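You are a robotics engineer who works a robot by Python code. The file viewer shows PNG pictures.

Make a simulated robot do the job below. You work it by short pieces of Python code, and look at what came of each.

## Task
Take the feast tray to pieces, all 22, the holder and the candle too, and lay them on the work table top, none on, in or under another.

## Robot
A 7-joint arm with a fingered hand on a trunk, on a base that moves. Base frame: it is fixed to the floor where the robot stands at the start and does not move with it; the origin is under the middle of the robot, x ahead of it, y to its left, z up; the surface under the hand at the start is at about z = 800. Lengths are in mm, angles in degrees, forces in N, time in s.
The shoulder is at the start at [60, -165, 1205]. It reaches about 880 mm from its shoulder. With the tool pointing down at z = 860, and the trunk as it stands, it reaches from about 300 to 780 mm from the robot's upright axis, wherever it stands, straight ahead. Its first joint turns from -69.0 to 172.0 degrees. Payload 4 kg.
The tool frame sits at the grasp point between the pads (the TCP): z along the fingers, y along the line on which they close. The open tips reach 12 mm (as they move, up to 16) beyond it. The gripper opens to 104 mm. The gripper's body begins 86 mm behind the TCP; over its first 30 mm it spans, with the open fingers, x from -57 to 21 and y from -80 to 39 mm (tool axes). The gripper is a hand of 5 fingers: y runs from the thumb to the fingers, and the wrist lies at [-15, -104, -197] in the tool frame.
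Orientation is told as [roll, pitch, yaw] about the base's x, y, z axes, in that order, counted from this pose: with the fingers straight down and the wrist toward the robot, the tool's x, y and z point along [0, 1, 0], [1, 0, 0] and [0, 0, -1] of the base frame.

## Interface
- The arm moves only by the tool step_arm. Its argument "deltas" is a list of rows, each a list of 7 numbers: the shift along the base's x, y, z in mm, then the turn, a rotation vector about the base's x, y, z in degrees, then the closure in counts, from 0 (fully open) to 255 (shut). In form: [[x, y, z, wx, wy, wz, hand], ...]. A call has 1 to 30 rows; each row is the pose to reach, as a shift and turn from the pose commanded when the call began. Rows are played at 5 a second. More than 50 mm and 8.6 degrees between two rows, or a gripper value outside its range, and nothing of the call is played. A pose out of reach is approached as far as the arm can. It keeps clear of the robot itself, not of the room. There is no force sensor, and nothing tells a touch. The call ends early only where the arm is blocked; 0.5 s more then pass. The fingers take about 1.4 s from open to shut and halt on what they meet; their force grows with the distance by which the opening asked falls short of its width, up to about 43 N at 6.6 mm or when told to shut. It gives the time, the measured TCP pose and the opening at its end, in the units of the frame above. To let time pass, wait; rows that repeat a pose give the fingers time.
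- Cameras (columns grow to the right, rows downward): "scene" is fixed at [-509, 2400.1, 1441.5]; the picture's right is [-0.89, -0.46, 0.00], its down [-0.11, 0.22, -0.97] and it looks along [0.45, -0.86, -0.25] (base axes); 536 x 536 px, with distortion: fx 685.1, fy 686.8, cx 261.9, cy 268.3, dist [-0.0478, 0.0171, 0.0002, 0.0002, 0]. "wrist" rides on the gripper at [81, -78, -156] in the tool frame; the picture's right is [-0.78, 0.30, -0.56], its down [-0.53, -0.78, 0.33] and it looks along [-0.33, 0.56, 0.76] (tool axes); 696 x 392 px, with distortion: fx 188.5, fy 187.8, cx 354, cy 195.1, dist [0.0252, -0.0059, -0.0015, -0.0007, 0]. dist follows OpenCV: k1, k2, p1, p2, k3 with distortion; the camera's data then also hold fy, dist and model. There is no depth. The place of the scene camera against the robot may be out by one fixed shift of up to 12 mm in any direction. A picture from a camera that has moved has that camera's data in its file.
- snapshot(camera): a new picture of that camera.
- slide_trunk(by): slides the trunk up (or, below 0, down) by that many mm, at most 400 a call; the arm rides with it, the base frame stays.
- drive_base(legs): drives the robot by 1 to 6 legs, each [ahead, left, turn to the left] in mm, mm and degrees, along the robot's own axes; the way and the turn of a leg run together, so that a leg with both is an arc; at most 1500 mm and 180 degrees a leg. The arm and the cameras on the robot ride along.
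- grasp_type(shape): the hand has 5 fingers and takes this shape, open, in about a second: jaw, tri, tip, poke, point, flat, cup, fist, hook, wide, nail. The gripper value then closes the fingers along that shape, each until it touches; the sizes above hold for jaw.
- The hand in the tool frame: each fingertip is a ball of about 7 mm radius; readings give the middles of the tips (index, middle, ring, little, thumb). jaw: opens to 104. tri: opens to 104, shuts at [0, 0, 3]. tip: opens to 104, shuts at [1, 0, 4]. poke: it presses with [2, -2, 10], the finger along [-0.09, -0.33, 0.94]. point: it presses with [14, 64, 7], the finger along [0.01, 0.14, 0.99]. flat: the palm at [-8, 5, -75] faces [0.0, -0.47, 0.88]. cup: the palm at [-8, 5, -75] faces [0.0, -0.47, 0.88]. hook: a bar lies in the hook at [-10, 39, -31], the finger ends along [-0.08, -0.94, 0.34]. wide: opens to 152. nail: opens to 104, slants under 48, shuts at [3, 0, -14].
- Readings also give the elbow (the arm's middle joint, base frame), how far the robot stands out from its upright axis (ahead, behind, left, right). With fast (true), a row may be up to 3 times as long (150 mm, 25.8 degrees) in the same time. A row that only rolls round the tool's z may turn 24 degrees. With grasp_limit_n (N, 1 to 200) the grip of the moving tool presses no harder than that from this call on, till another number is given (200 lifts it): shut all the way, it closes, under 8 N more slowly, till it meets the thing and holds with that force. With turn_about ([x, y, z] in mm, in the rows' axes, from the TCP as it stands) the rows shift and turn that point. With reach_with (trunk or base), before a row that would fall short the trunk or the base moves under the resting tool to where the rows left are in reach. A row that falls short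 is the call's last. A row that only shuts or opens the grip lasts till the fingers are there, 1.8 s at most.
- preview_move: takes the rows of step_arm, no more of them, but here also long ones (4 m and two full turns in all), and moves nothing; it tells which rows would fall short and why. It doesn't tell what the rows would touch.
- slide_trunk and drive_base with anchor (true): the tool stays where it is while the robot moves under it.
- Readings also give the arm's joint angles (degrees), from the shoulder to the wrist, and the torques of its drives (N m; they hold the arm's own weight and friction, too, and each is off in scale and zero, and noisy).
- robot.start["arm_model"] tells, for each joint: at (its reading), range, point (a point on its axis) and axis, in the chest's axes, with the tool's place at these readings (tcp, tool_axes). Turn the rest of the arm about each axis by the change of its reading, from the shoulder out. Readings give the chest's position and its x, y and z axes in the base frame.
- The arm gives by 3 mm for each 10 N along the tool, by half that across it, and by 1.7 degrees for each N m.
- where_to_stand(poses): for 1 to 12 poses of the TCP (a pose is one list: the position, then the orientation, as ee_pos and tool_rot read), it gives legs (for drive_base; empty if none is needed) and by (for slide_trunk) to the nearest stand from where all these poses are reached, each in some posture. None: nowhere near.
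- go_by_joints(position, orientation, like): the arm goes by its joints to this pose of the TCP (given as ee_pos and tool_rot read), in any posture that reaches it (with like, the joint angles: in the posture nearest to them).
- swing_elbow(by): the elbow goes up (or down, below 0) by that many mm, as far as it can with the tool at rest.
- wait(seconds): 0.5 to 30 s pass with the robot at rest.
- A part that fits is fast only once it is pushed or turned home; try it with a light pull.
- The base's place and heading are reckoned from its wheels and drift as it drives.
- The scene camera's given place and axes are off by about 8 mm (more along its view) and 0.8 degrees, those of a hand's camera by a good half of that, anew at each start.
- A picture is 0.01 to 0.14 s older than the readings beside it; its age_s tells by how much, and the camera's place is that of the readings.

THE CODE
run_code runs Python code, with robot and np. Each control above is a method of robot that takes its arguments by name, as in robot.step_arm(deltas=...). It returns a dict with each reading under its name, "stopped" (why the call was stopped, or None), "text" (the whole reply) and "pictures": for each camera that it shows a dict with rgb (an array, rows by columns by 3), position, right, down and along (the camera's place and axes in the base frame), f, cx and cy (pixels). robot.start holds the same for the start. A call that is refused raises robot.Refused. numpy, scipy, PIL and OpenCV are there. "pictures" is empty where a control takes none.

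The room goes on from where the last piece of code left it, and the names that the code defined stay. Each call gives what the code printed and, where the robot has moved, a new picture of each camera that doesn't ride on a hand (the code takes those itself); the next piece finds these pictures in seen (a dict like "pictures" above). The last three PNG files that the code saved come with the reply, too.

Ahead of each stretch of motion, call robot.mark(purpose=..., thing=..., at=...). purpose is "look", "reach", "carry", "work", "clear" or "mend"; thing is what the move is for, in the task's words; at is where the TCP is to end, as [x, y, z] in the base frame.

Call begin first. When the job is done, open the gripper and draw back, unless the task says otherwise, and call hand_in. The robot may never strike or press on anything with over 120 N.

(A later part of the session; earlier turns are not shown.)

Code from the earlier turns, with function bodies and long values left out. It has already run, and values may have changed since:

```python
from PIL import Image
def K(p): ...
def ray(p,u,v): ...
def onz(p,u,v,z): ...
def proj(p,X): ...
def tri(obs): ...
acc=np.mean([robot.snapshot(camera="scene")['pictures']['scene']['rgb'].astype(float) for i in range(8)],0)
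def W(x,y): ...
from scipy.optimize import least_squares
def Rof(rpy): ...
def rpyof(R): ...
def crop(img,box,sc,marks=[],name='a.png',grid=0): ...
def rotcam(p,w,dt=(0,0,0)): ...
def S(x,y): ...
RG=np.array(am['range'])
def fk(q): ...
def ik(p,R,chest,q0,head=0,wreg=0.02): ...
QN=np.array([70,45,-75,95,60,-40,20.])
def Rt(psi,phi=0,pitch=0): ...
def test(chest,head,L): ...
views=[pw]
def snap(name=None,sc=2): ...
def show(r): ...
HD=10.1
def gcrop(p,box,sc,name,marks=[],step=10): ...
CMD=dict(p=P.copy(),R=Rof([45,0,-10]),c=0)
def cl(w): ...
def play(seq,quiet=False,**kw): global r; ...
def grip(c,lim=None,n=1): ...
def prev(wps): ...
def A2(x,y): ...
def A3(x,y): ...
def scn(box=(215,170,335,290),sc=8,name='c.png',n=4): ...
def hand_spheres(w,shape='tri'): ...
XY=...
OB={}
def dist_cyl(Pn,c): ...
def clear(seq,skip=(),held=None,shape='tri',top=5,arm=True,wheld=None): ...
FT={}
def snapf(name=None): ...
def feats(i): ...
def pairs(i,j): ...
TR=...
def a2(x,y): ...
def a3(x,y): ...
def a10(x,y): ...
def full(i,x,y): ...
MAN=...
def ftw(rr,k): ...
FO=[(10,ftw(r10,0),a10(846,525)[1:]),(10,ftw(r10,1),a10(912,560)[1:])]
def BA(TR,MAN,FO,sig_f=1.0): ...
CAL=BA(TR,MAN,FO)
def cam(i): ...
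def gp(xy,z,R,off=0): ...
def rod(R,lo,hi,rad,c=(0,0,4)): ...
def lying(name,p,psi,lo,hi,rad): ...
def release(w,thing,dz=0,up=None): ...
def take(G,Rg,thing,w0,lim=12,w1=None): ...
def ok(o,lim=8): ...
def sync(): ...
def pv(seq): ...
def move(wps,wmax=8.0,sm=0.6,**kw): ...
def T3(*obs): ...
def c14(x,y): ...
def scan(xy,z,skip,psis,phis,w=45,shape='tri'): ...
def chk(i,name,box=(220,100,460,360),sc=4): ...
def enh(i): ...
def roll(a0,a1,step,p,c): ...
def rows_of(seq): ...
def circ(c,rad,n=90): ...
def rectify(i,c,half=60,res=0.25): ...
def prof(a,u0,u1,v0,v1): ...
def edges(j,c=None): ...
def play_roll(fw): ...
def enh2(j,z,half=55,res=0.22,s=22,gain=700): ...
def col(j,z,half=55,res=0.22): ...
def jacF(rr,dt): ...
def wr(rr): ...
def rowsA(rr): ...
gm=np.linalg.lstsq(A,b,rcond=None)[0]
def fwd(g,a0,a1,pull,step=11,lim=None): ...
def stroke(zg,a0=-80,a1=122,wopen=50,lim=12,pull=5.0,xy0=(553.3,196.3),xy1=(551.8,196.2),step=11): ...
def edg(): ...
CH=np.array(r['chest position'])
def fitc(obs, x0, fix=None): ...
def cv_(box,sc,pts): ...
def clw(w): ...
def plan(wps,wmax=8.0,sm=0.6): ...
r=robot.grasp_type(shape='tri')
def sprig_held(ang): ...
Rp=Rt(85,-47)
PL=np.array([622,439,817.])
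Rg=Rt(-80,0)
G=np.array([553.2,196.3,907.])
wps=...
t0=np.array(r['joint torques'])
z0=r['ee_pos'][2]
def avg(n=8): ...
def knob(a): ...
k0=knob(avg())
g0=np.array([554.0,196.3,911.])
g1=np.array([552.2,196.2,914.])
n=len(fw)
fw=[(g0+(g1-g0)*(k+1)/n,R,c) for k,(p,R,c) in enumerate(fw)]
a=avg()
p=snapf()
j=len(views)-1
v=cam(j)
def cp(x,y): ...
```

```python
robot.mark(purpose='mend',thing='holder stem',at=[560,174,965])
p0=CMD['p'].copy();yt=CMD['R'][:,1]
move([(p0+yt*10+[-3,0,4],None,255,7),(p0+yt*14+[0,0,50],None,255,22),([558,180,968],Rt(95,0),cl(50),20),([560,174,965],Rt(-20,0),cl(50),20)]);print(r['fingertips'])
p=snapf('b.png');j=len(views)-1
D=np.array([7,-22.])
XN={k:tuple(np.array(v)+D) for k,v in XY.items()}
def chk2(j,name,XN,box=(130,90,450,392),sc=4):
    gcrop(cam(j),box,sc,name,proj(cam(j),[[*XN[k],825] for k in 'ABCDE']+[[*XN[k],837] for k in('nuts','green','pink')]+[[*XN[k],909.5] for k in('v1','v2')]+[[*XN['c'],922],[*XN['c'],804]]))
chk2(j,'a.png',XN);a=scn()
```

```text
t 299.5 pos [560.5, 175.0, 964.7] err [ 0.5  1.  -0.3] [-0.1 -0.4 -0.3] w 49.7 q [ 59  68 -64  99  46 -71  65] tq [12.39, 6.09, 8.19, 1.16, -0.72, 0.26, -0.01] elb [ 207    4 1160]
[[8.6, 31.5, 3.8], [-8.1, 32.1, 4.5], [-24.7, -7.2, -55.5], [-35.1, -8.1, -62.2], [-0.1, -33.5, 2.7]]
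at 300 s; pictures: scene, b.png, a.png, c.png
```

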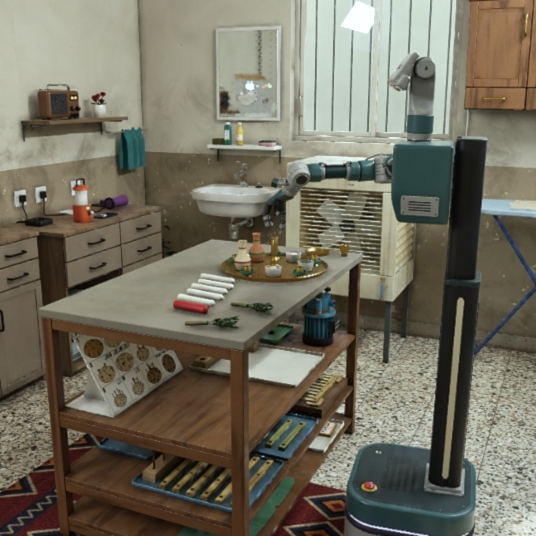

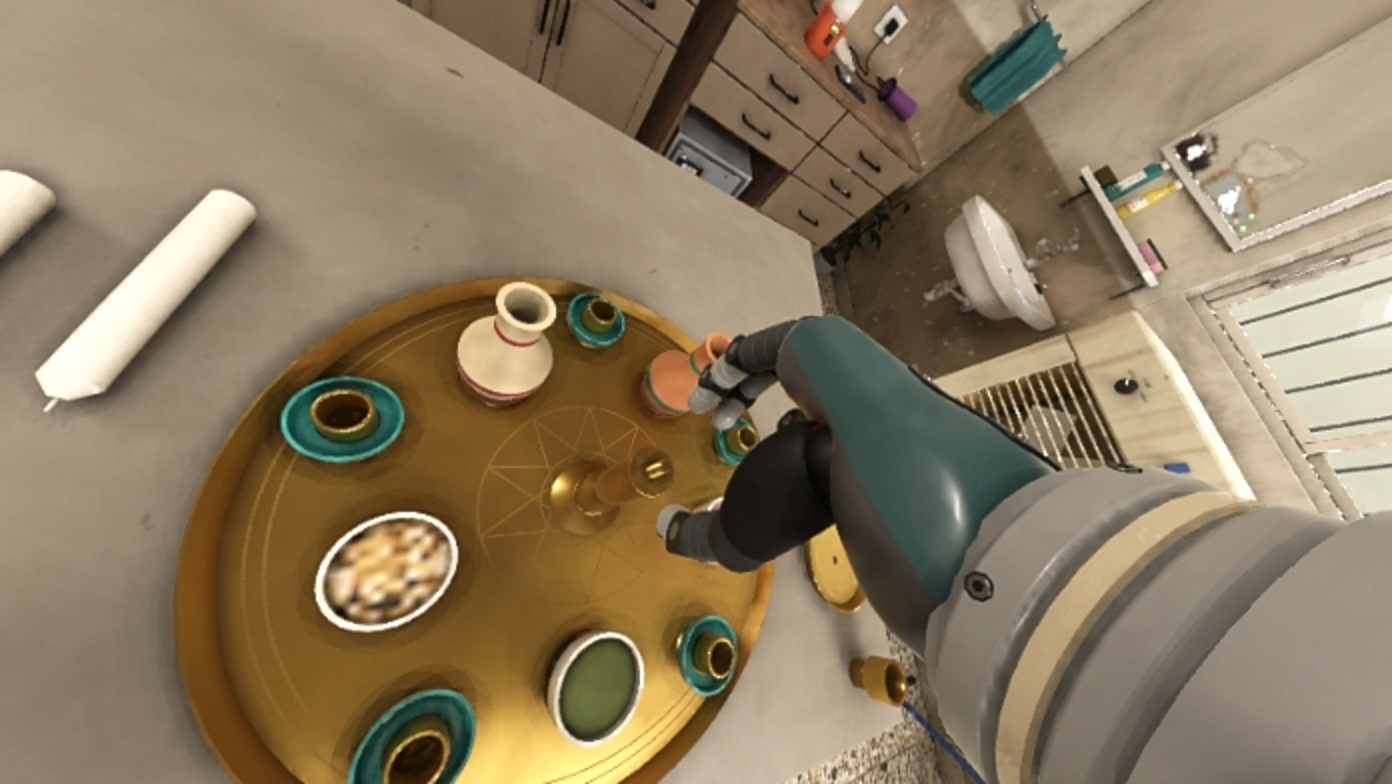

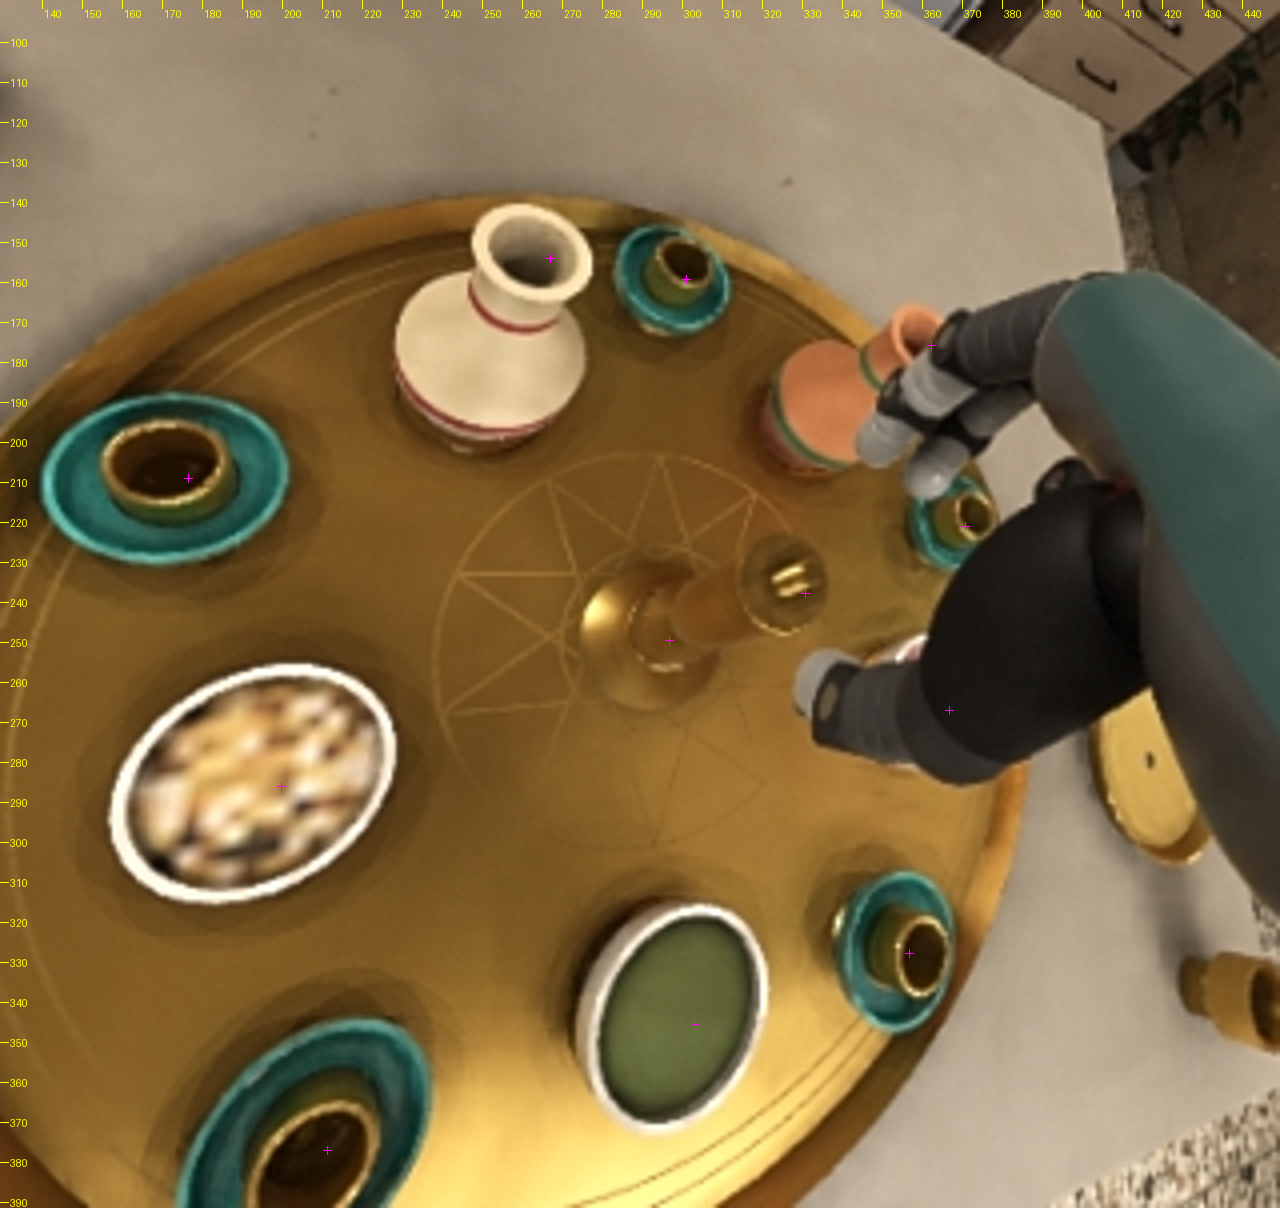

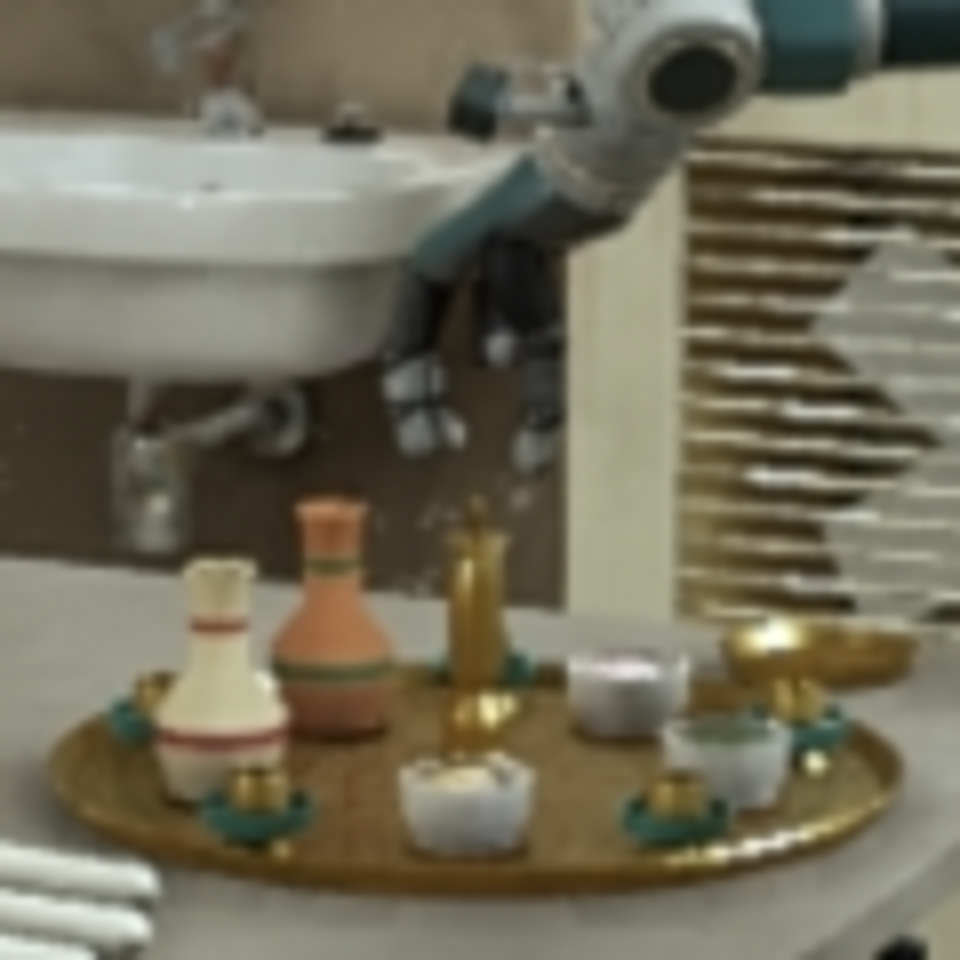

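```python
TR2=list(TR)
def pairs2(i,j,n=30):
    t=pairs(i,j);print(i,j,len(t),end='; ');return [t[k] for k in np.random.default_rng(0).permutation(len(t))[:n]]
for i,j in [(19,21),(21,37),(21,22),(37,34),(10,46),(46,14),(19,46),(10,35),(34,22),(14,35),(3,21),(2,37)]: TR2+=pairs2(i,j)
def c4(j,x,y): return (j,)+cv_((220,100),4,[(x,y)])[0]
def c5(j,x,y): return (j,)+cv_((200,100),5,[(x,y)])[0]
MAN2=dict(MAN)
MAN2['green']=MAN['green']+[c4(22,97,346),full(37,475,669)]
MAN2['nuts']=MAN['nuts']+[full(37,427,435)]
MAN2['Bs']=MAN['Bs']+[c4(22,270,233),full(37,313,592)]
MAN2['Ewick']=MAN['Ewick']+[c4(22,873,924),c4(20,479,34),c4(21,714,209),c5(34,802,163)]
MAN2['Awick']=MAN['Awick']+[full(37,520,204),full(46,102,693)]
MAN2['v1']=[a10(382,436),full(14,440,583),c4(20,193,213),c4(21,433,212),c5(34,504,165),full(46,419,548)]
MAN2['pink']=MAN['pink']+[c4(21,500,859),c5(34,576,845),full(14,754,704)]
def c6(j,x,y): return (j,)+cv_((270,130),6,[(x,y)])[0]
FO2=FO+[(14,ftw(FT[14],0),c14(650,405)[1:]),(14,ftw(FT[14],1),c14(708,442)[1:]),(46,ftw(FT[46],0),c6(46,506,463)[1:])]
print();CAL0=CAL.copy();CALn=BA(TR2,MAN2,FO2)
```

```text
19 21 59; 21 37 622; 21 22 5; 37 34 450; 10 46 698; 46 14 1138; 19 46 12; 10 35 38; 34 22 4; 14 35 21; 3 21 91; 2 37 56; 
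cam [-0.29  0.51  0.56  1.94 -0.89 -2.6 ] sd [0.07 0.06 0.08 0.45 0.46 0.8 ] rms 0.30548812812070586 ft [ 0.7 -1.3 -0.4 -0.6 -0.9  0.6  0.3  1.3 -0.3  0.3]
[[ 0.01 -0.06  0.04  0.33 -0.24  0.02]
 [-0.08  0.02  0.05  0.49 -0.13 -0.4 ]
 [-0.06 -0.02 -0.01 -0.4  -0.01 -0.8 ]
 [ 0.02  0.08  0.12 -0.03 -0.05 -0.05]
 [-0.06 -0.05 -0.1  -0.4   0.49  0.37]
 [ 0.03 -0.06 -0.03  0.08 -0.13 -0.37]
 [-0.02 -0.09  0.09 -0.09  0.19  0.45]
 [ 0.14 -0.1   0.09 -0.81  0.79  0.47]
 [ 0.03 -0.03  0.02 -0.12 -0.18 -0.07]
 [ 0.01  0.05  0.03  0.07  0.56  0.35]
 [ 0.18  0.16  0.11  1.55 -0.85  0.26]
 [ 0.02  0.07 -0.16  0.21  0.13 -0.47]
 [-0.05  0.09 -0.28 -0.78 -0.14 -0.27]
 [-0.09  0.02  0.01  0.05 -0.09  0.38]
 [-0.06 -0.02 -0.04  0.25 -0.31 -0.04]]
Awick [585.4 350.6 962.6]
Bwick [416.4 275.5 961.8]
Cwick [435.5  90.8 959.2]
Ewick [709.5 212.7 962.9]
nuts [501.3 306.6 838. ]
green [430.  183.5 835.2]
pink [525.7  76.4 837. ]
As [586.  352.5 822.5]
Bs [414.6 275.4 824.2]
band2 [653.2 135.2 924.4]
spot [404.2 664.8 798.9]
cornerL [981.5 936.7 802.2]
star [486.1 233.1 804.6]
v1 [644.3 278.4 910.2]
at 300 s; pictures: none, as the robot has not moved
```

```python
CAL=CALn
j=len(views)-1;jp=j-1
def f4(pts): return cv_((130,90),4,pts)
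def ff(pts): return [(x/2-.25,y/2-.25) for x,y in pts]
NEW={}
NEW['A']=fitc([(j,f4([(40,485),(170,392),(290,470),(150,565)]))],[590,330,825,26],825)
NEW['E']=fitc([(j,f4([(614,270),(660,224),(731,290),(685,334)])),(jp,ff([(716,690),(752,646),(778,700),(745,744)]))],[715,195,825,26],825)
NEW['C']=fitc([(j,f4([(838,960),(905,871),(956,950),(895,1033)])),(jp,ff([(201,445),(295,380),(371,425),(270,492)]))],[440,70,825,26],825)
NEW['B']=fitc([(j,f4([(360,1017),(432,1080),(176,1200),(260,1060)])),(jp,ff([(569,298),(598,271),(638,308),(610,335)]))],[420,255,825,26],825)
NEW['nuts']=fitc([(j,f4([(110,810),(295,662),(397,750),(215,905)]))],[505,290,837,29],837)
NEW['green']=fitc([(j,f4([(590,1040),(700,903),(769,985),(655,1135)])),(jp,ff([(439,350),(492,306),(552,357),(500,397)]))],[435,165,837,29],837)
NEW['pink']=fitc([(jp,ff([(250,670),(385,555),(446,603),(310,720)]))],[530,55,837,29],837)
NEW['v1']=fitc([(j,f4([(471,245),(525,203),(593,260),(540,301)]))],[650,260,910,15],910)
for k,v in NEW.items(): print(k,v,(v[0][:2]-XY[k]).round(1))
print('collar',onz(cam(j),*f4([(783,584)])[0],922),onz(cam(jp),*cp(422,545),922))
ks=list(NEW);A0=np.array([XY[k] for k in ks])-XY['c'];A1=np.array([NEW[k][0][:2] for k in ks])
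def rg(x,A): 
    c,s=np.cos(x[2]),np.sin(x[2]);return A@np.array([[c,s],[-s,c]])+x[:2]
s=least_squares(lambda x:(rg(x,A0)-A1).ravel(),[558,175,0]);print(s.x[:2],np.degrees(s.x[2]),s.fun.round(1))
XO=dict(XY);XY={k:tuple(rg(s.x,np.array(v)-XO['c'])) for k,v in XO.items()};print({k:np.round(v,1).tolist() for k,v in XY.items()})
```

```text
A (array([592.8, 331.8, 825. ,  26.4]), np.float64(0.2)) [  7.8 -20.7]
E (array([ 715.5,  195.2, 1934.3,   27.4]), np.float64(1.7)) [  4.9 -19.4]
C (array([444.2,  72.3, 826.8,  26.7]), np.float64(2.2)) [  8.9 -18.6]
B (array([ 423.1,  255.1, 3706.8,   27.4]), np.float64(1.5)) [  8.1 -20.6]
nuts (array([511.4, 288.5, 838.5,  29.3]), np.float64(0.2)) [ 10.4 -19.5]
green (array([439.5, 164. , 837. ,  29.2]), np.float64(1.3)) [ 10.1 -19.4]
pink (array([534.8,  58.5, 837. ,  29. ]), np.float64(0.2)) [  9.1 -17.8]
v1 (array([651.7, 260.3, 910. ,  16.3]), np.float64(0.0)) [  7.4 -19.5]
collar [560.25578321 180.04125946 922.        ] [558.92587848 174.08243161 922.        ]
[559.86622929 176.58485339] 0.061792018712007055 [ 0.4  1.3  3.4  0.2 -0.4 -0.9  0.2  1.  -2.2  0.  -1.7 -0.1 -0.6 -1.6  0.9  0.2]
{'A': [593.2, 333.1], 'B': [423.3, 256.1], 'C': [443.8, 71.4], 'D': [626.3, 33.1], 'E': [718.9, 195.4], 'nuts': [509.2, 288.5], 'green': [437.8, 163.9], 'pink': [534.2, 56.9], 'v1': [652.6, 260.5], 'v2': [668.9, 117.7], 'c': [559.9, 176.6]}
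at 300 s; pictures: none, as the robot has not moved
```

```python
def rebuild():
    for k in 'ABCDE':
        if 's'+k in OB: OB['s'+k]=[(*XY[k],27,800,826),(*XY[k],14,800,839)]
    for k in('nuts','green','pink'): OB[k]=[(*XY[k],30,800,838)]
    for k in('v1','v2'): OB[k]=[(*XY[k],35,800,862),(*XY[k],24,800,880),(*XY[k],16,800,911)]
    OB['v2'].append((XY['v2'][0]+5,XY['v2'][1]-32,5,850,876))
    OB['stem']=[(*XY['c'],13,800,924),(*XY['c'],15,915,924),(*XY['c'],4,800,940),(*XY['c'],16,800,845),(*XY['c'],28,800,820)]
    OB['tray']=[(XY['c'][0]+193*np.cos(t),XY['c'][1]+193*np.sin(t),4,800,820) for t in np.linspace(0,2*np.pi,90)]
rebuild()
Rg=Rt(-20,0);G=np.array([559.5,177.3,892.])
robot.mark(purpose='reach',thing='holder stem',at=G.round().tolist())
move([(G+[0,0,20],Rg,None,28),(G,Rg,None,16)])
p=snapf();gcrop(p,(280,170,420,300),6,'b.png')
grip(cl(10),16);print(r['fingertips']);t0=np.array(r['joint torques'])
k0=knob(avg())
robot.mark(purpose='work',thing='holder stem',at=G.round().tolist())
fw=roll(-20,10,7,G+[0,0,.5],cl(10));play(fw);print(r['fingertips'])
def wm(rr):
    ax,_=wr(rr);res=np.array(rr['joint torques'][4:])-rowsA(rr)@gm;return np.linalg.solve(ax[4:],res).round(2)
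print(wm(r));p=snapf();gcrop(p,(280,170,420,300),6,'a.png');a=scn((245,215,305,285),14);print((k0-knob(a))*3.7)
```

```text
t 301.1 pos [560.1, 178.4, 891.0] err [ 0.6  1.1 -1. ] [-0.4 -0.3 -0.1] w 49.7 q [ 52  65 -66  95  39 -64  70] tq [12.74, 6.97, 8.21, 1.19, -0.7, 0.22, 0.08] elb [ 207   13 1136]
t 303.2 pos [560.5, 178.5, 890.9] err [ 1.   1.2 -1.1] [-0.5 -0.2 -0.1] w 19.4 q [ 52  65 -66  95  39 -64  70] tq [13.56, 7.78, 8.46, 2.13, -0.41, 0.14, 0.05] elb [ 207   13 1136]
[[9.3, 15.9, 4.4], [-8.9, 15.1, 3.8], [-25.2, -6.5, -64.6], [-35.3, -5.5, -69.9], [-0.3, -17.0, 3.1]]
t 304.7 pos [560.4, 173.8, 893.2] err [ 0.9 -3.5  0.7] [-0.4 -0.2 -1. ] w 18.7 q [ 54  70 -69  92  59 -44  31] tq [13.1, 5.16, 8.54, 4.73, 0.71, 1.35, 0.02] elb [ 191   -4 1156]
[[8.4, 18.2, 4.1], [-9.4, 13.2, 4.1], [-25.8, -4.3, -64.3], [-36.6, -5.8, -69.5], [0.4, -15.9, 1.9]]
[1.14 0.34 0.93]
0.05987897163404341
at 305 s; pictures: scene, b.png, a.png, c.png
```

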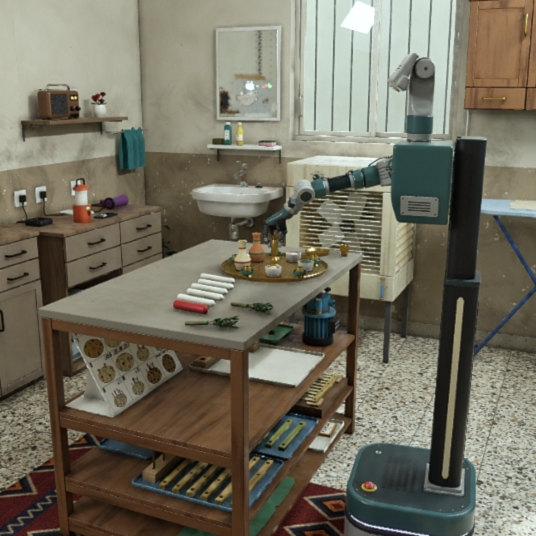

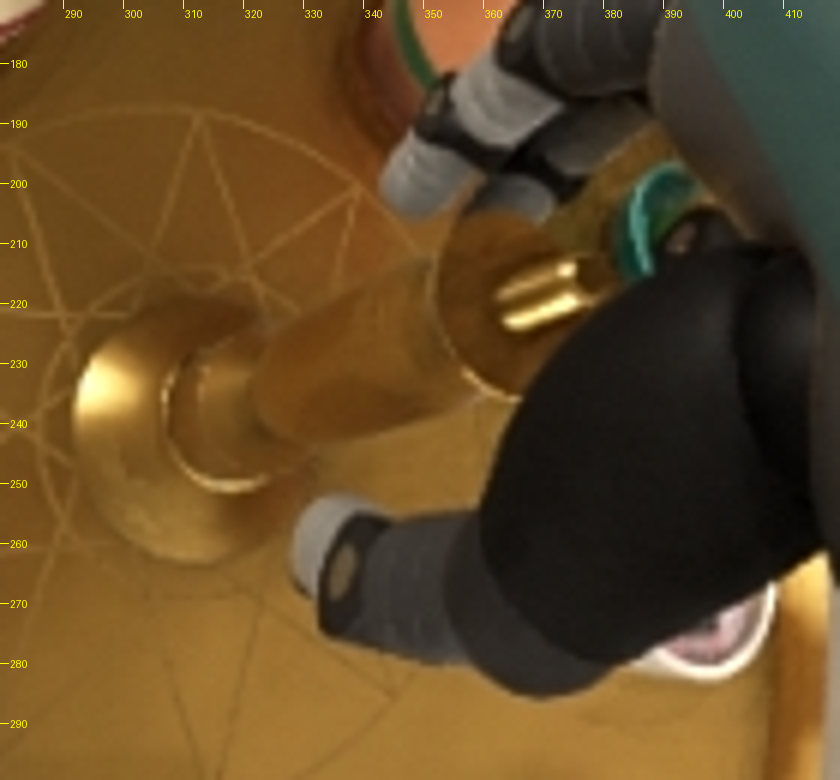

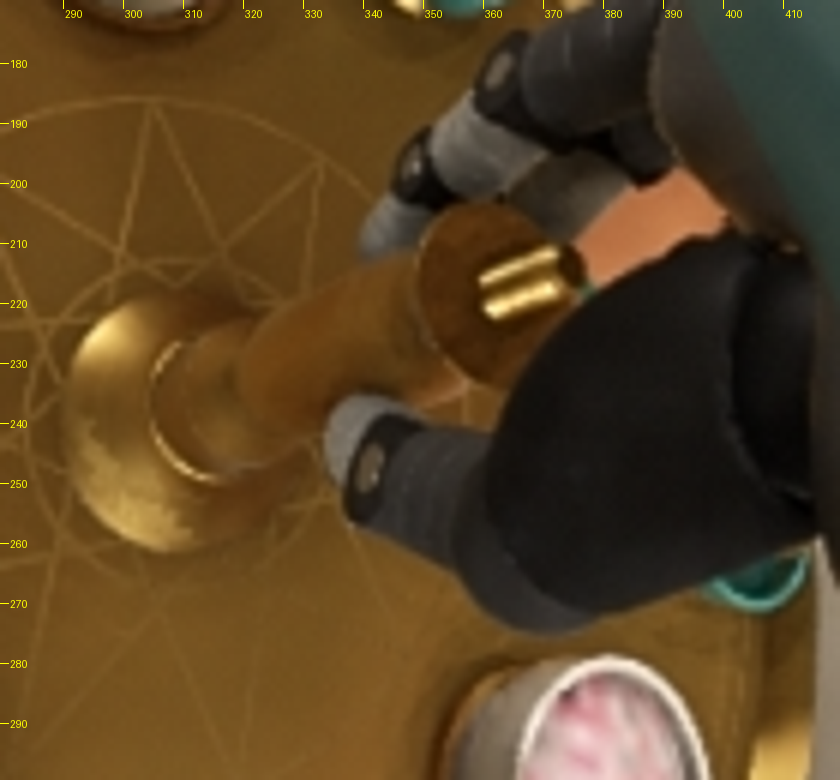

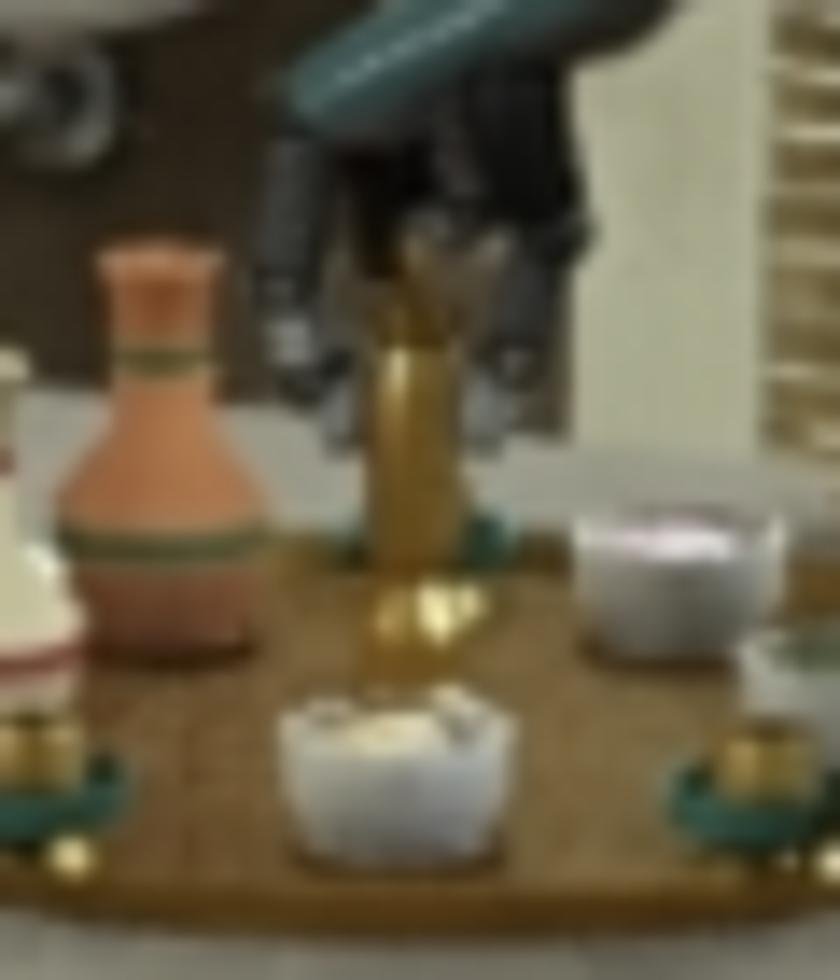

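```python
def tau(rr,Fz=0):
    M=wm(rr);rv=-Rof(rr['tool_rot'])@np.array([-15,-104,-197.])/1000
    Fy=(rv[1]*Fz-M[0])/rv[2];Fx=(M[1]+rv[0]*Fz)/rv[2]
    return dict(F=(round(Fx,1),round(Fy,1)),tau=round(M[2]-(rv[0]*Fy-rv[1]*Fx),2))
G=np.array([559.5,177.6,892.])
play([(G,Rt(7,0),cl(36)),(G,Rt(0,0),cl(36)),(G,Rt(-5,0),cl(36))])
grip(cl(6),38);print(r['fingertips'],tau(r))
for a_ in (3,11):
    play([(G,Rt(a_-4,0),cl(6)),(G,Rt(a_,0),cl(6))]);print(r['fingertips'],tau(r))
    if np.linalg.norm(np.array(r['ee_pos'][:2])-G[:2])>3: break
p=snapf();j=len(views)-1;chk2(j,'a.png',XY)
```

```text
t 306.5 pos [559.5, 176.8, 893.1] err [ 0.  -0.8  1.1] [-0.1 -0.1 -0.1] w 34.4 q [ 53  68 -68  94  47 -52  53] tq [11.99, 7.46, 8.15, 1.31, -0.52, 0.49, 0.08] elb [ 199    2 1145]
t 307.8 pos [557.8, 175.3, 890.4] err [-1.7 -2.3 -1.6] [-0.3 -0.2 -0.3] w 15.3 q [ 53  68 -68  94  47 -53  53] tq [14.27, 6.43, 10.1, 1.44, -0.67, 1.4, 0.07] elb [ 196    3 1143]
[[12.3, 16.9, 4.0], [-13.7, 9.7, -0.4], [-24.8, -7.0, -61.1], [-36.2, -6.8, -67.3], [0.2, -13.9, 1.7]] {'F': (np.float64(3.9), np.float64(1.8)), 'tau': np.float64(0.13)}
t 308.7 pos [558.7, 171.3, 890.4] err [-0.8 -6.3 -1.6] [-0.7 -0.  -0.5] w 13.2 q [ 53  69 -68  93  52 -48  42] tq [14.31, 2.1, 9.74, 4.81, 0.47, 2.61, 0.3] elb [ 190   -1 1150]
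[[12.8, 19.0, 3.5], [-10.4, 6.8, 1.1], [-25.7, -4.5, -64.9], [-37.0, -6.1, -70.9], [7.2, -14.0, 1.3]] {'F': (np.float64(4.2), np.float64(8.9)), 'tau': np.float64(0.15)}
at 309 s; pictures: scene, a.png
```

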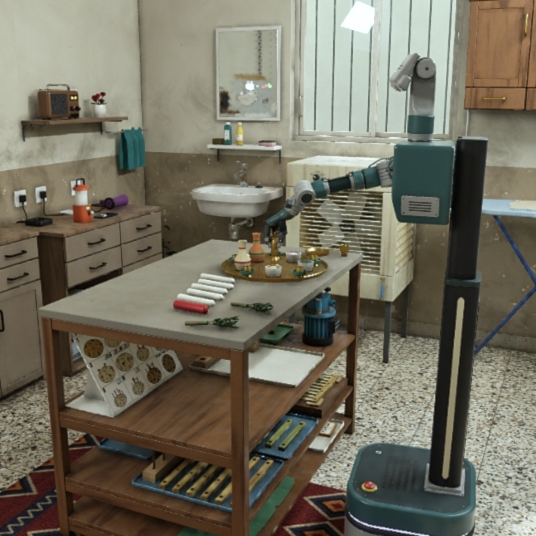

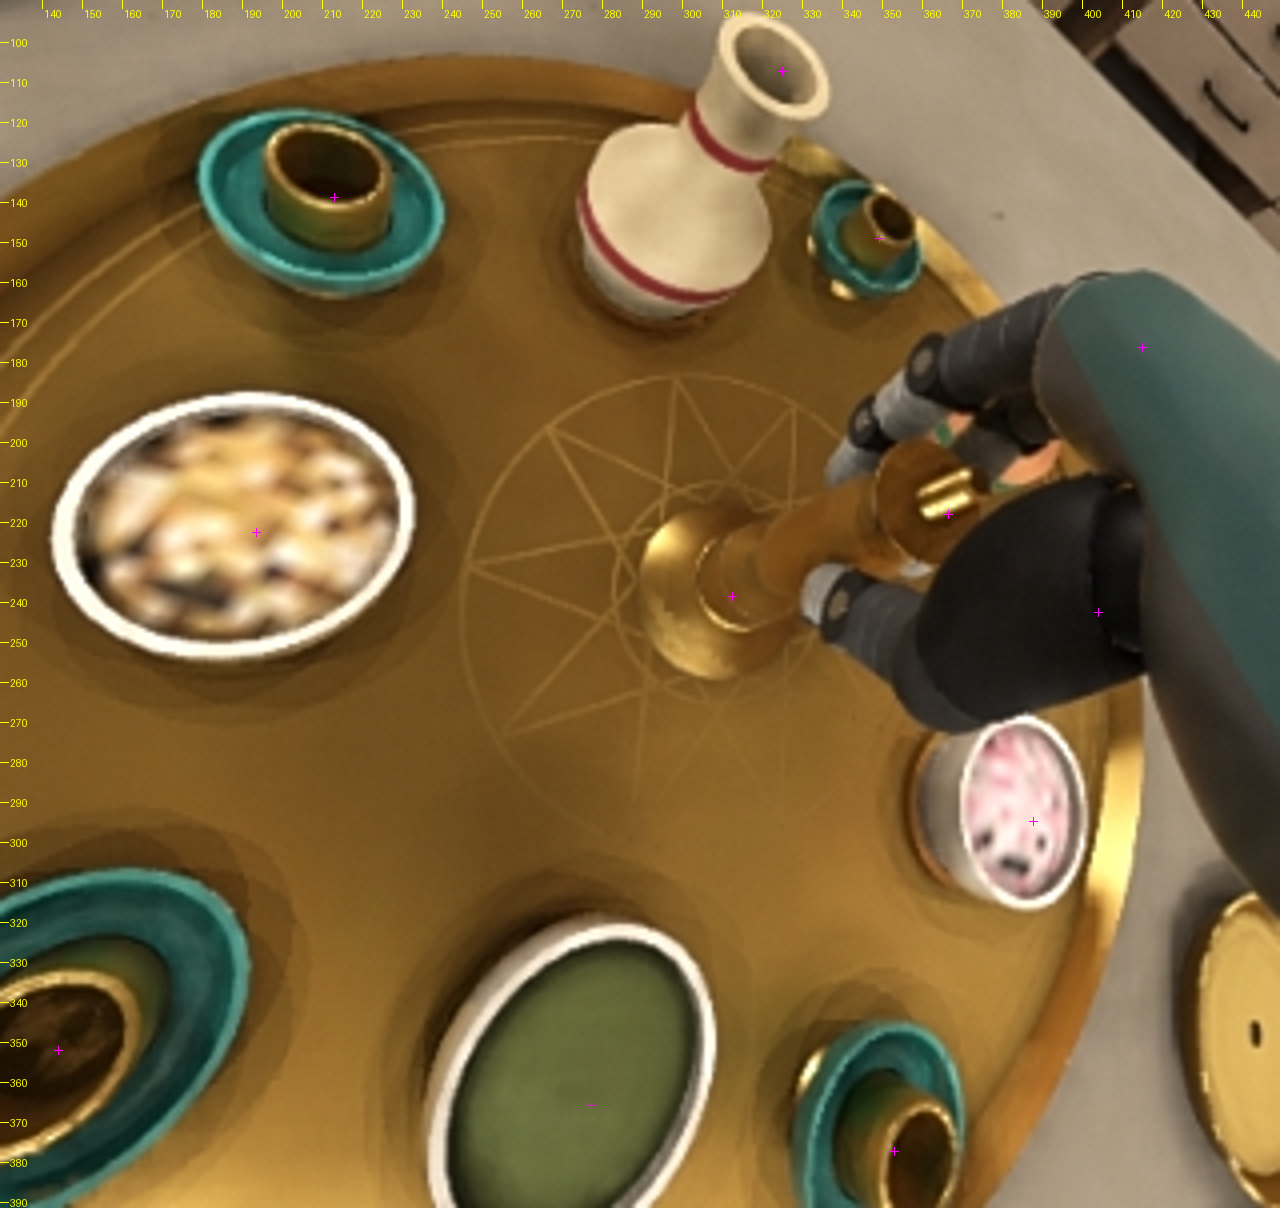

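```python
a=scn((190,170,370,350),5,'c.png')
p=snapf('w.png')
print(robot.start['text'][:3000])
```

```text
t: 0.0
ee_pos: [315.9, 211.3, 1284.3]
tool_rot: [0.0, 0.1, -0.1]
width: 103.6
shape: jaw
fingertips: [[6.1, 58.1, 2.9], [-11.0, 58.8, 4.6], [-27.3, 59.3, 0.1], [-43.2, 57.3, -19.6], [0.7, -58.4, 2.4]]
joint angles: [154.8, -3.6, -93.0, 94.3, -62.5, 83.7, -84.4]
joint torques: [7.7, 7.53, 3.58, -6.9, -0.79, 0.11, 0.04]
elbow: [203.5, -126.4, 1506.6]
trunk travel left (down, up): [-700.0, 210.0]
robot x, y, heading: [-0.7, 2.4, -0.3]
stands out: [392.0, 240.0, 240.0, 240.0]
chest position: [2.3, -0.9, 1204.6]
chest axes: [[1.0, 0.0, -0.0014], [0.0, 1.0, 0.0002], [0.0014, -0.0002, 1.0]]
at 309 s; pictures: c.png, w.png
```

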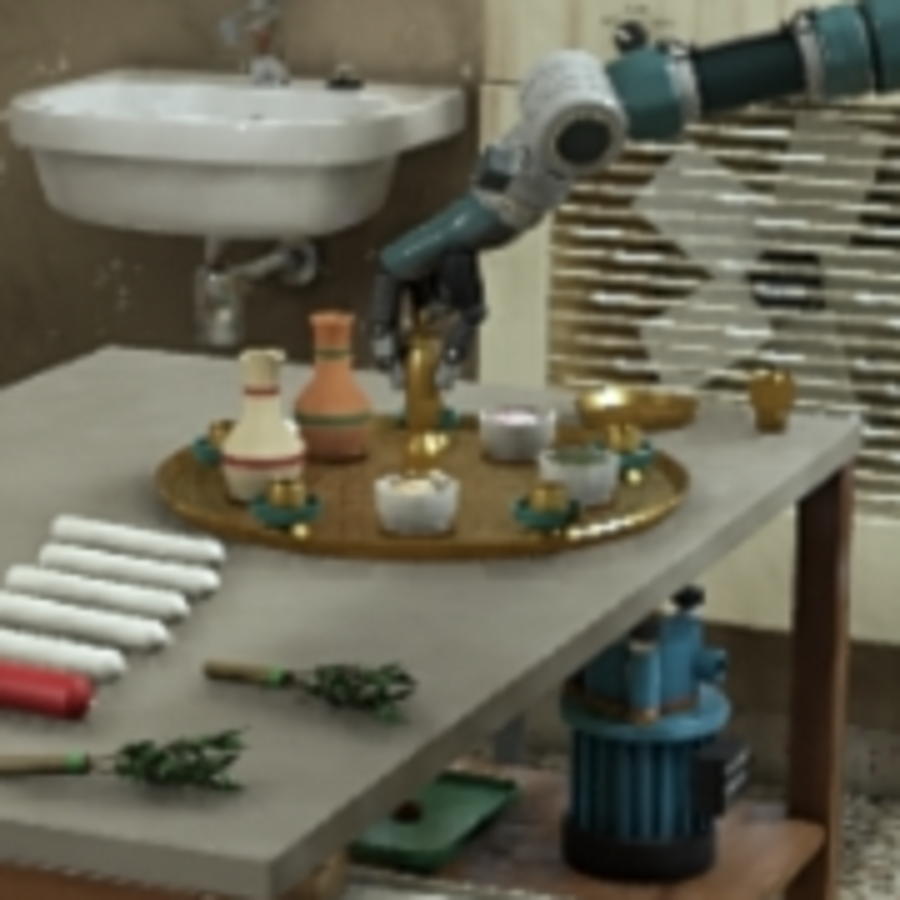

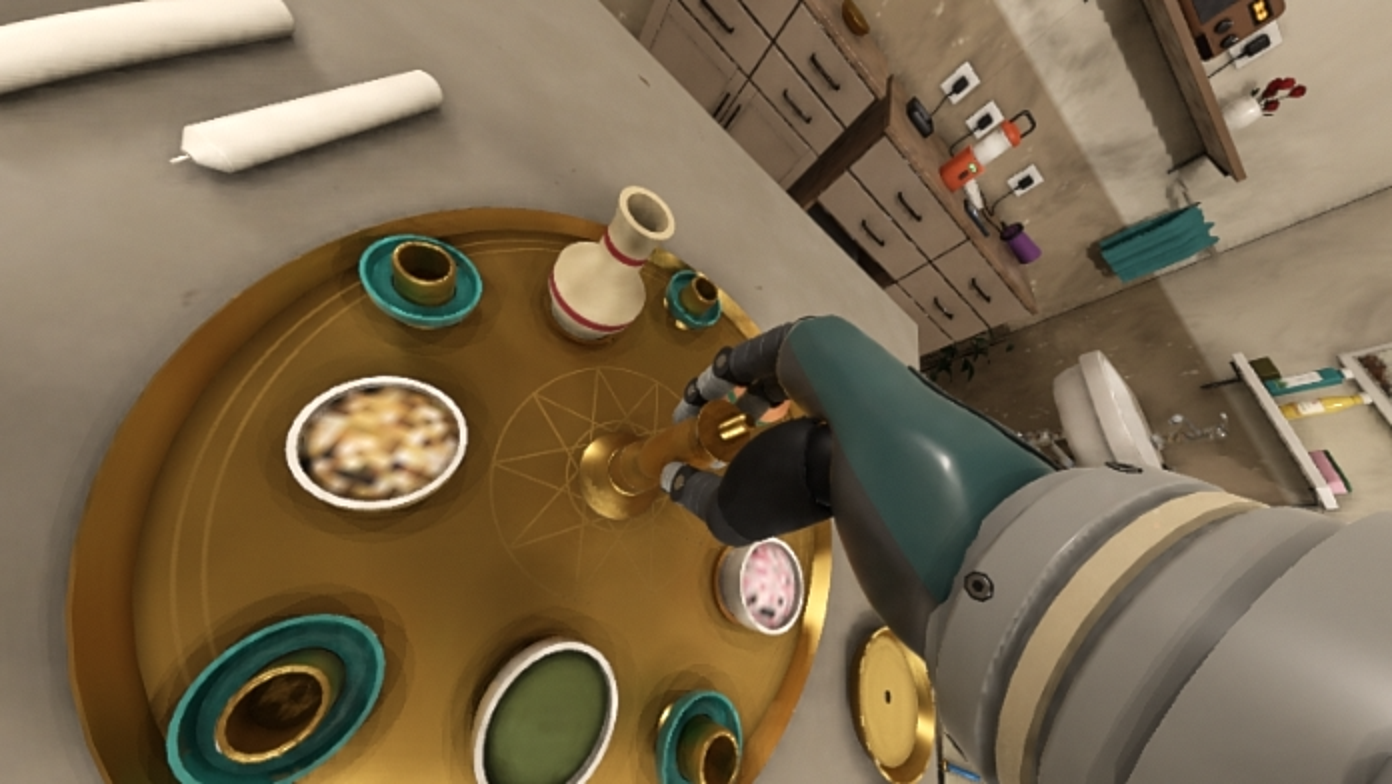

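```python
print(RG, QN, CH, HD)
print(robot.start['arm_model'])
print(OB.keys())
gcrop(views[-1],(270,170,400,280),8,'w.png',[])
```

```text
[[ -66.  170.]
 [ -23.  147.]
 [-147.  147.]
 [   2.  144.]
 [-164.  164.]
 [-115.  115.]
 [-172.  172.]] [ 70.  45. -75.  95.  60. -40.  20.] [ -71.1  443.7 1226.8] 10.1
{'at': [154.84, -3.62, -92.98, 94.26, -62.51, 83.69, -84.39], 'range': [[-66.0, 170.0], [-23.0, 147.0], [-147.0, 147.0], [2.0, 144.0], [-164.0, 164.0], [-115.0, 115.0], [-172.0, 172.0]], 'point': [[58.3, -94.7, 0.0], [58.3, -164.7, 0.0], [101.5, -158.3, 92.2], [202.6, -123.2, 305.8], [209.9, -19.2, 308.7], [207.5, 196.0, 276.9], [240.6, 196.0, 233.0]], 'axis': [[0.0, -1.0, 0.0002], [0.9057, -0.0001, -0.4239], [0.423, 0.0634, 0.9039], [-0.9059, 0.052, 0.4203], [-0.0111, 0.9892, -0.1463], [-0.7937, -0.0977, -0.6003], [0.6032, -0.0002, -0.7976]], 'slides': [False, False, False, False, False, False, False], 'tcp': [312.3, 211.0, 79.8], 'tool_axes': [[0.0002, 1.0, -0.0001], [1.0, -0.0002, 0.0018], [0.0018, -0.0001, -1.0]]}
dict_keys(['sA', 'sB', 'sC', 'sD', 'sE', 'nuts', 'green', 'pink', 'v1', 'v2', 'stem', 'red', 'wC', 'wD', 'wB', 'socket', 'dish', 'sprig2', 'sprig1', 'tray', 'wA', 'wE'])
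at 309 s; pictures: w.png
```

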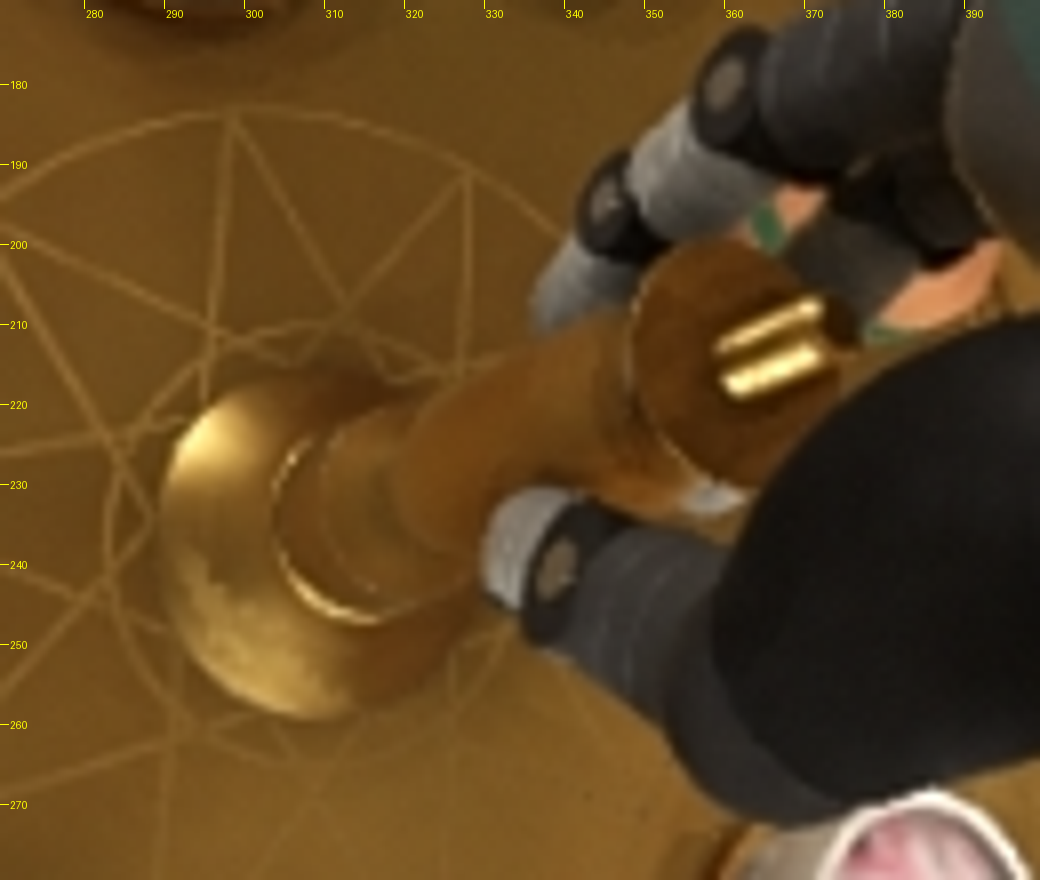

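```python
rebuild()
for sh in ('tri',):
    print(sh);scan(XY['c'],885,('stem',),range(-90,31,15),(55,65,75),w=40,shape=sh)
```

```text
tri
-90 55 [(36, 'green'), (65, 'pink')] [ 10  36 -20 103 -23 -83 143] 0.0 [116. 111. 956.]
-75 55 [(41, 'green'), (56, 'pink')] [  2  12  11 106 -20 -56 102] 0.0 [ 58. 225. 896.]
-60 55 [(44, 'pink'), (46, 'green')] [ -3  25  10 105   1 -47  94] 0.0 [ 46. 148. 919.]
-45 55 [(36, 'pink'), (56, 'green')] [ -2  26  17 101  31 -42  63] 0.0 [ 49. 139. 924.]
-30 55 [(34, 'pink'), (54, 'v2')] [ 58  79 -96  92 126  12  28] 0.1 [ 145.  -20. 1179.]
-15 55 [(37, 'pink'), (46, 'v2')] [  5  60 -13  80 111 -29   9] 0.0 [ 102.   11. 1055.]
0 55 [(38, 'v2'), (42, 'pink')] [ 19  57 -18  65 122 -49 -12] 0.0 [ 142.   28. 1052.]
15 55 [(27, 'v2'), (48, 'pink')] [ 36  51 -27  45 122 -71 -26] 0.0 [ 201.   61. 1060.]
30 55 [(12, 'v2'), (58, 'pink')] [ 61  40 -51   7 128 -92 -47] 7.2 [ 289.  130. 1106.]
-90 65 [(25, 'green'), (53, 'sB')] [  5  32 -17 102 -35 -74 152] 0.0 [ 91. 125. 939.]
-75 65 [(32, 'green'), (52, 'pink')] [  4  -7  27 105 -17 -36  84] 0.1 [ 53. 329. 890.]
-60 65 [(37, 'green'), (38, 'pink')] [  2   2  30 103  16 -37  59] 0.0 [ 49. 277. 888.]
-45 65 [(27, 'pink'), (46, 'sC')] [ 46  77 -88  97 137  33  25] 0.0 [ 143.  -17. 1159.]
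-30 65 [(24, 'pink'), (48, 'sC')] [ 41  77 -80  88  90  18  65] 0.0 [ 138.  -18. 1156.]
-15 65 [(26, 'pink'), (42, 'v2')] [  65   73 -108   75   45   30  111] 0.0 [ 173.   -5. 1171.]
0 65 [(32, 'pink'), (34, 'v2')] [ 18  49  -8  57 123 -59 -15] 0.0 [ 149.   56. 1021.]
15 65 [(22, 'v2'), (38, 'pink')] [ 41  45 -22  29 123 -81 -29] 0.0 [ 228.   89. 1054.]
30 65 [(5, 'v2'), (47, 'sD')] [ 58  40 -54   7 137 -94 -43] 25.0 [ 283.  128. 1096.]
-90 75 [(12, 'green'), (32, 'sB')] [  1  23 -10  99 -51 -62 159] 0.1 [ 62. 167. 913.]
-75 75 [(16, 'green'), (42, 'sC')] [ -2  44 -20 101 140  55  -9] 0.1 [ 68.  68. 976.]
-60 75 [(22, 'green'), (32, 'pink')] [ 16  67 -55  99 138  49  20] 0.1 [ 121.   -1. 1089.]
-45 75 [(16, 'pink'), (28, 'sC')] [ 34  74 -77  93 119  37  45] 0.0 [ 138.  -12. 1134.]
-30 75 [(11, 'pink'), (27, 'sC')] [ 39  74 -81  82  79  30  81] 0.0 [ 144.  -11. 1140.]
-15 75 [(13, 'pink'), (34, 'sC')] [  55   70 -101   68   48   42  113] 0.0 [ 178.    4. 1146.]
0 75 [(18, 'pink'), (29, 'v2')] [ 21  44  -5  48 127 -66 -18] 0.0 [ 162.   77. 1007.]
15 75 [(20, 'v2'), (23, 'pink')] [ 51  40 -27   7 128 -91 -35] 6.5 [ 266.  121. 1072.]
30 75 [(-4, 'v2'), (28, 'sD')] [ 55  40 -46   7 137 -97 -38] 41.2 [ 276.  126. 1084.]
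at 309 s; pictures: none, as the robot has not moved
```

```python
scan(XY['c'],885,('stem',),range(30,151,20),(-65,),w=40)
for (a0,a1,ph) in [(-30,5,65),(-20,15,65),(-60,-25,65),(50,90,-65),(80,120,-65)]:
    R1=Rt(a0,ph);R2=Rt(a1,ph)
    seq=plan([(gp(XY['c'],885,R1),R1,cl(50),30),(gp(XY['c'],885,R2),R2,cl(50),30)])
    x=robot.preview_move(deltas=rows_of(seq));print((a0,a1,ph),x['text'][:600]);print()
```

```text
30 -65 [(25, 'sB'), (35, 'tray')] [ 55  60 -90 104 -11 -73  35] 0.0 [ 217.   38. 1121.]
50 -65 [(34, 'sB'), (35, 'tray')] [ 47  70 -83 106 -22 -48  35] 0.0 [ 169.    1. 1137.]
70 -65 [(35, 'tray'), (36, 'green')] [  1  66 -25 102 -10 -12   0] 0.1 [  91.   -7. 1082.]
90 -65 [(35, 'tray'), (44, 'sC')] [ 45  78 -80  91  33  20 -35] 0.0 [ 137.  -20. 1166.]
110 -65 [(23, 'sC'), (35, 'tray')] [ 60  74 -96  73   8  46 -15] 0.0 [ 169.   -6. 1168.]
130 -65 [(35, 'tray'), (43, 'pink')] [  67   62 -104   49    1   76  -15] 0.0 [ 224.   33. 1153.]
150 -65 [(35, 'tray'), (37, 'pink')] [  65   41 -111    7    0  111  -21] 12.8 [ 289.  130. 1106.]
(-30, 5, 65) every row is in reach
fingertips at the last pose, as now bent (base frame): [[579.0, 184.0, 897.0], [568.0, 170.0, 877.0], [562.0, 103.0, 892.0], [561.0, 94.0, 883.0], [546.0, 177.0, 892.0]]

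(-20, 15, 65) every row is in reach
fingertips at the last pose, as now bent (base frame): [[577.0, 187.0, 897.0], [569.0, 172.0, 877.0], [574.0, 105.0, 892.0], [576.0, 95.0, 883.0], [546.0, 174.0, 892.0]]

(-60, -25, 65) every row is in reach
fingertips at the last pose, as now bent (base frame): [[580.0, 174.0, 897.0], [564.0, 167.0, 877.0], [525.0, 113.0, 892.0], [520.0, 104.0, 883.0], [548.0, 184.0, 892.0]]

(50, 90, -65) every row is in reach
fingertips at the last pose, as now bent (base frame): [[555.0, 196.0, 873.0], [562.0, 184.0, 895.0], [508.0, 172.0, 936.0], [508.0, 171.0, 949.0], [555.0, 163.0, 879.0]]

(80, 120, -65) every row is in reach
fingertips at the last pose, as now bent (base frame): [[546.0, 190.0, 873.0], [558.0, 183.0, 895.0], [518.0, 146.0, 936.0], [518.0, 146.0, 949.0], [563.0, 162.0, 879.0]]
at 309 s; pictures: scene
```

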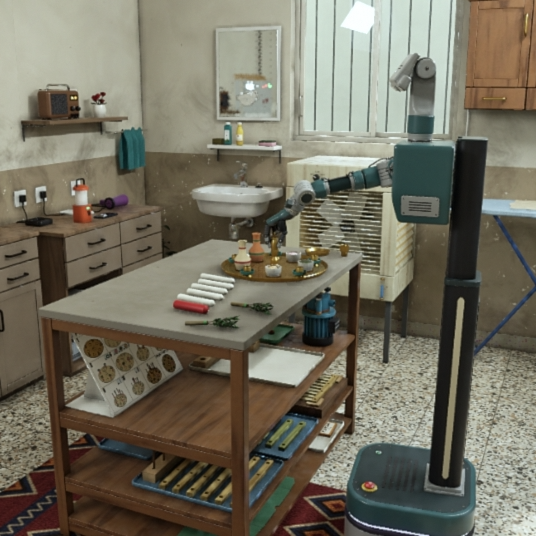

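```python
XY['c']=np.array([560.4,177.2]);rebuild()
OB['stem']=[(*XY['c'],11.5,800,905),(*XY['c'],15,915,924),(*XY['c'],4,800,940),(*XY['c'],16,800,840),(*XY['c'],28,800,815)]
c0=CMD['c'];CMD['c']=cl(48)
for ph,zg in((-62,884),(-68,886)):
  for a0 in (10,20):
    R1=Rt(a0,ph);g=gp(XY['c'],zg,R1)
    Rm=Rt(a0*.5,ph*.35)
    wps=[(gp(XY['c'],912,Rm),Rm,None,12),(gp(XY['c'],905,R1),R1,None,15),(g,R1,None,10)]
    print(ph,a0);clear(plan(wps))
    R2=Rt(a0+45,ph)
    clear([(gp(XY['c'],zg,Rt(a,ph)),Rt(a,ph),cl(24)) for a in np.linspace(a0,a0+45,8)],skip=('stem',))
    print(ik(g,R1,CH,np.array(r['joint angles']),HD)[0].round())
CMD['c']=c0
```

```text
-62 10
12 rows [('stem', (8, 3)), ('v1', (33, 11)), ('nuts', (44, 11)), ('tray', (44, 11)), ('v2', (58, 0))] jm 25
8 rows [('sB', (30, 4)), ('v1', (38, 0)), ('nuts', (44, 0)), ('tray', (44, 7)), ('green', (51, 7))] jm 25
[ 59.  50. -88.  95.   1. -90.  39.]
-62 20
12 rows [('stem', (8, 3)), ('v1', (37, 11)), ('tray', (44, 11)), ('sB', (45, 11)), ('nuts', (53, 11))] jm 33
8 rows [('sB', (30, 3)), ('v1', (42, 0)), ('green', (43, 7)), ('tray', (44, 7)), ('nuts', (53, 0))] jm 34
[ 55.  55. -85. 100.  -4. -81.  35.]
-68 10
12 rows [('stem', (8, 3)), ('tray', (27, 11)), ('v1', (32, 11)), ('nuts', (33, 11)), ('table', (46, 11))] jm 21
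8 rows [('sB', (15, 4)), ('tray', (27, 7)), ('nuts', (33, 0)), ('v1', (37, 0)), ('green', (41, 7))] jm 22
[ 59.  48. -91.  93.  -3. -93.  38.]
-68 20
12 rows [('stem', (8, 3)), ('tray', (27, 11)), ('sB', (33, 11)), ('v1', (36, 11)), ('nuts', (43, 11))] jm 30
8 rows [('sB', (16, 3)), ('tray', (27, 7)), ('green', (31, 7)), ('v1', (41, 0)), ('nuts', (43, 0))] jm 30
[ 55.  53. -88.  99.  -9. -84.  35.]
at 309 s; pictures: none, as the robot has not moved
```

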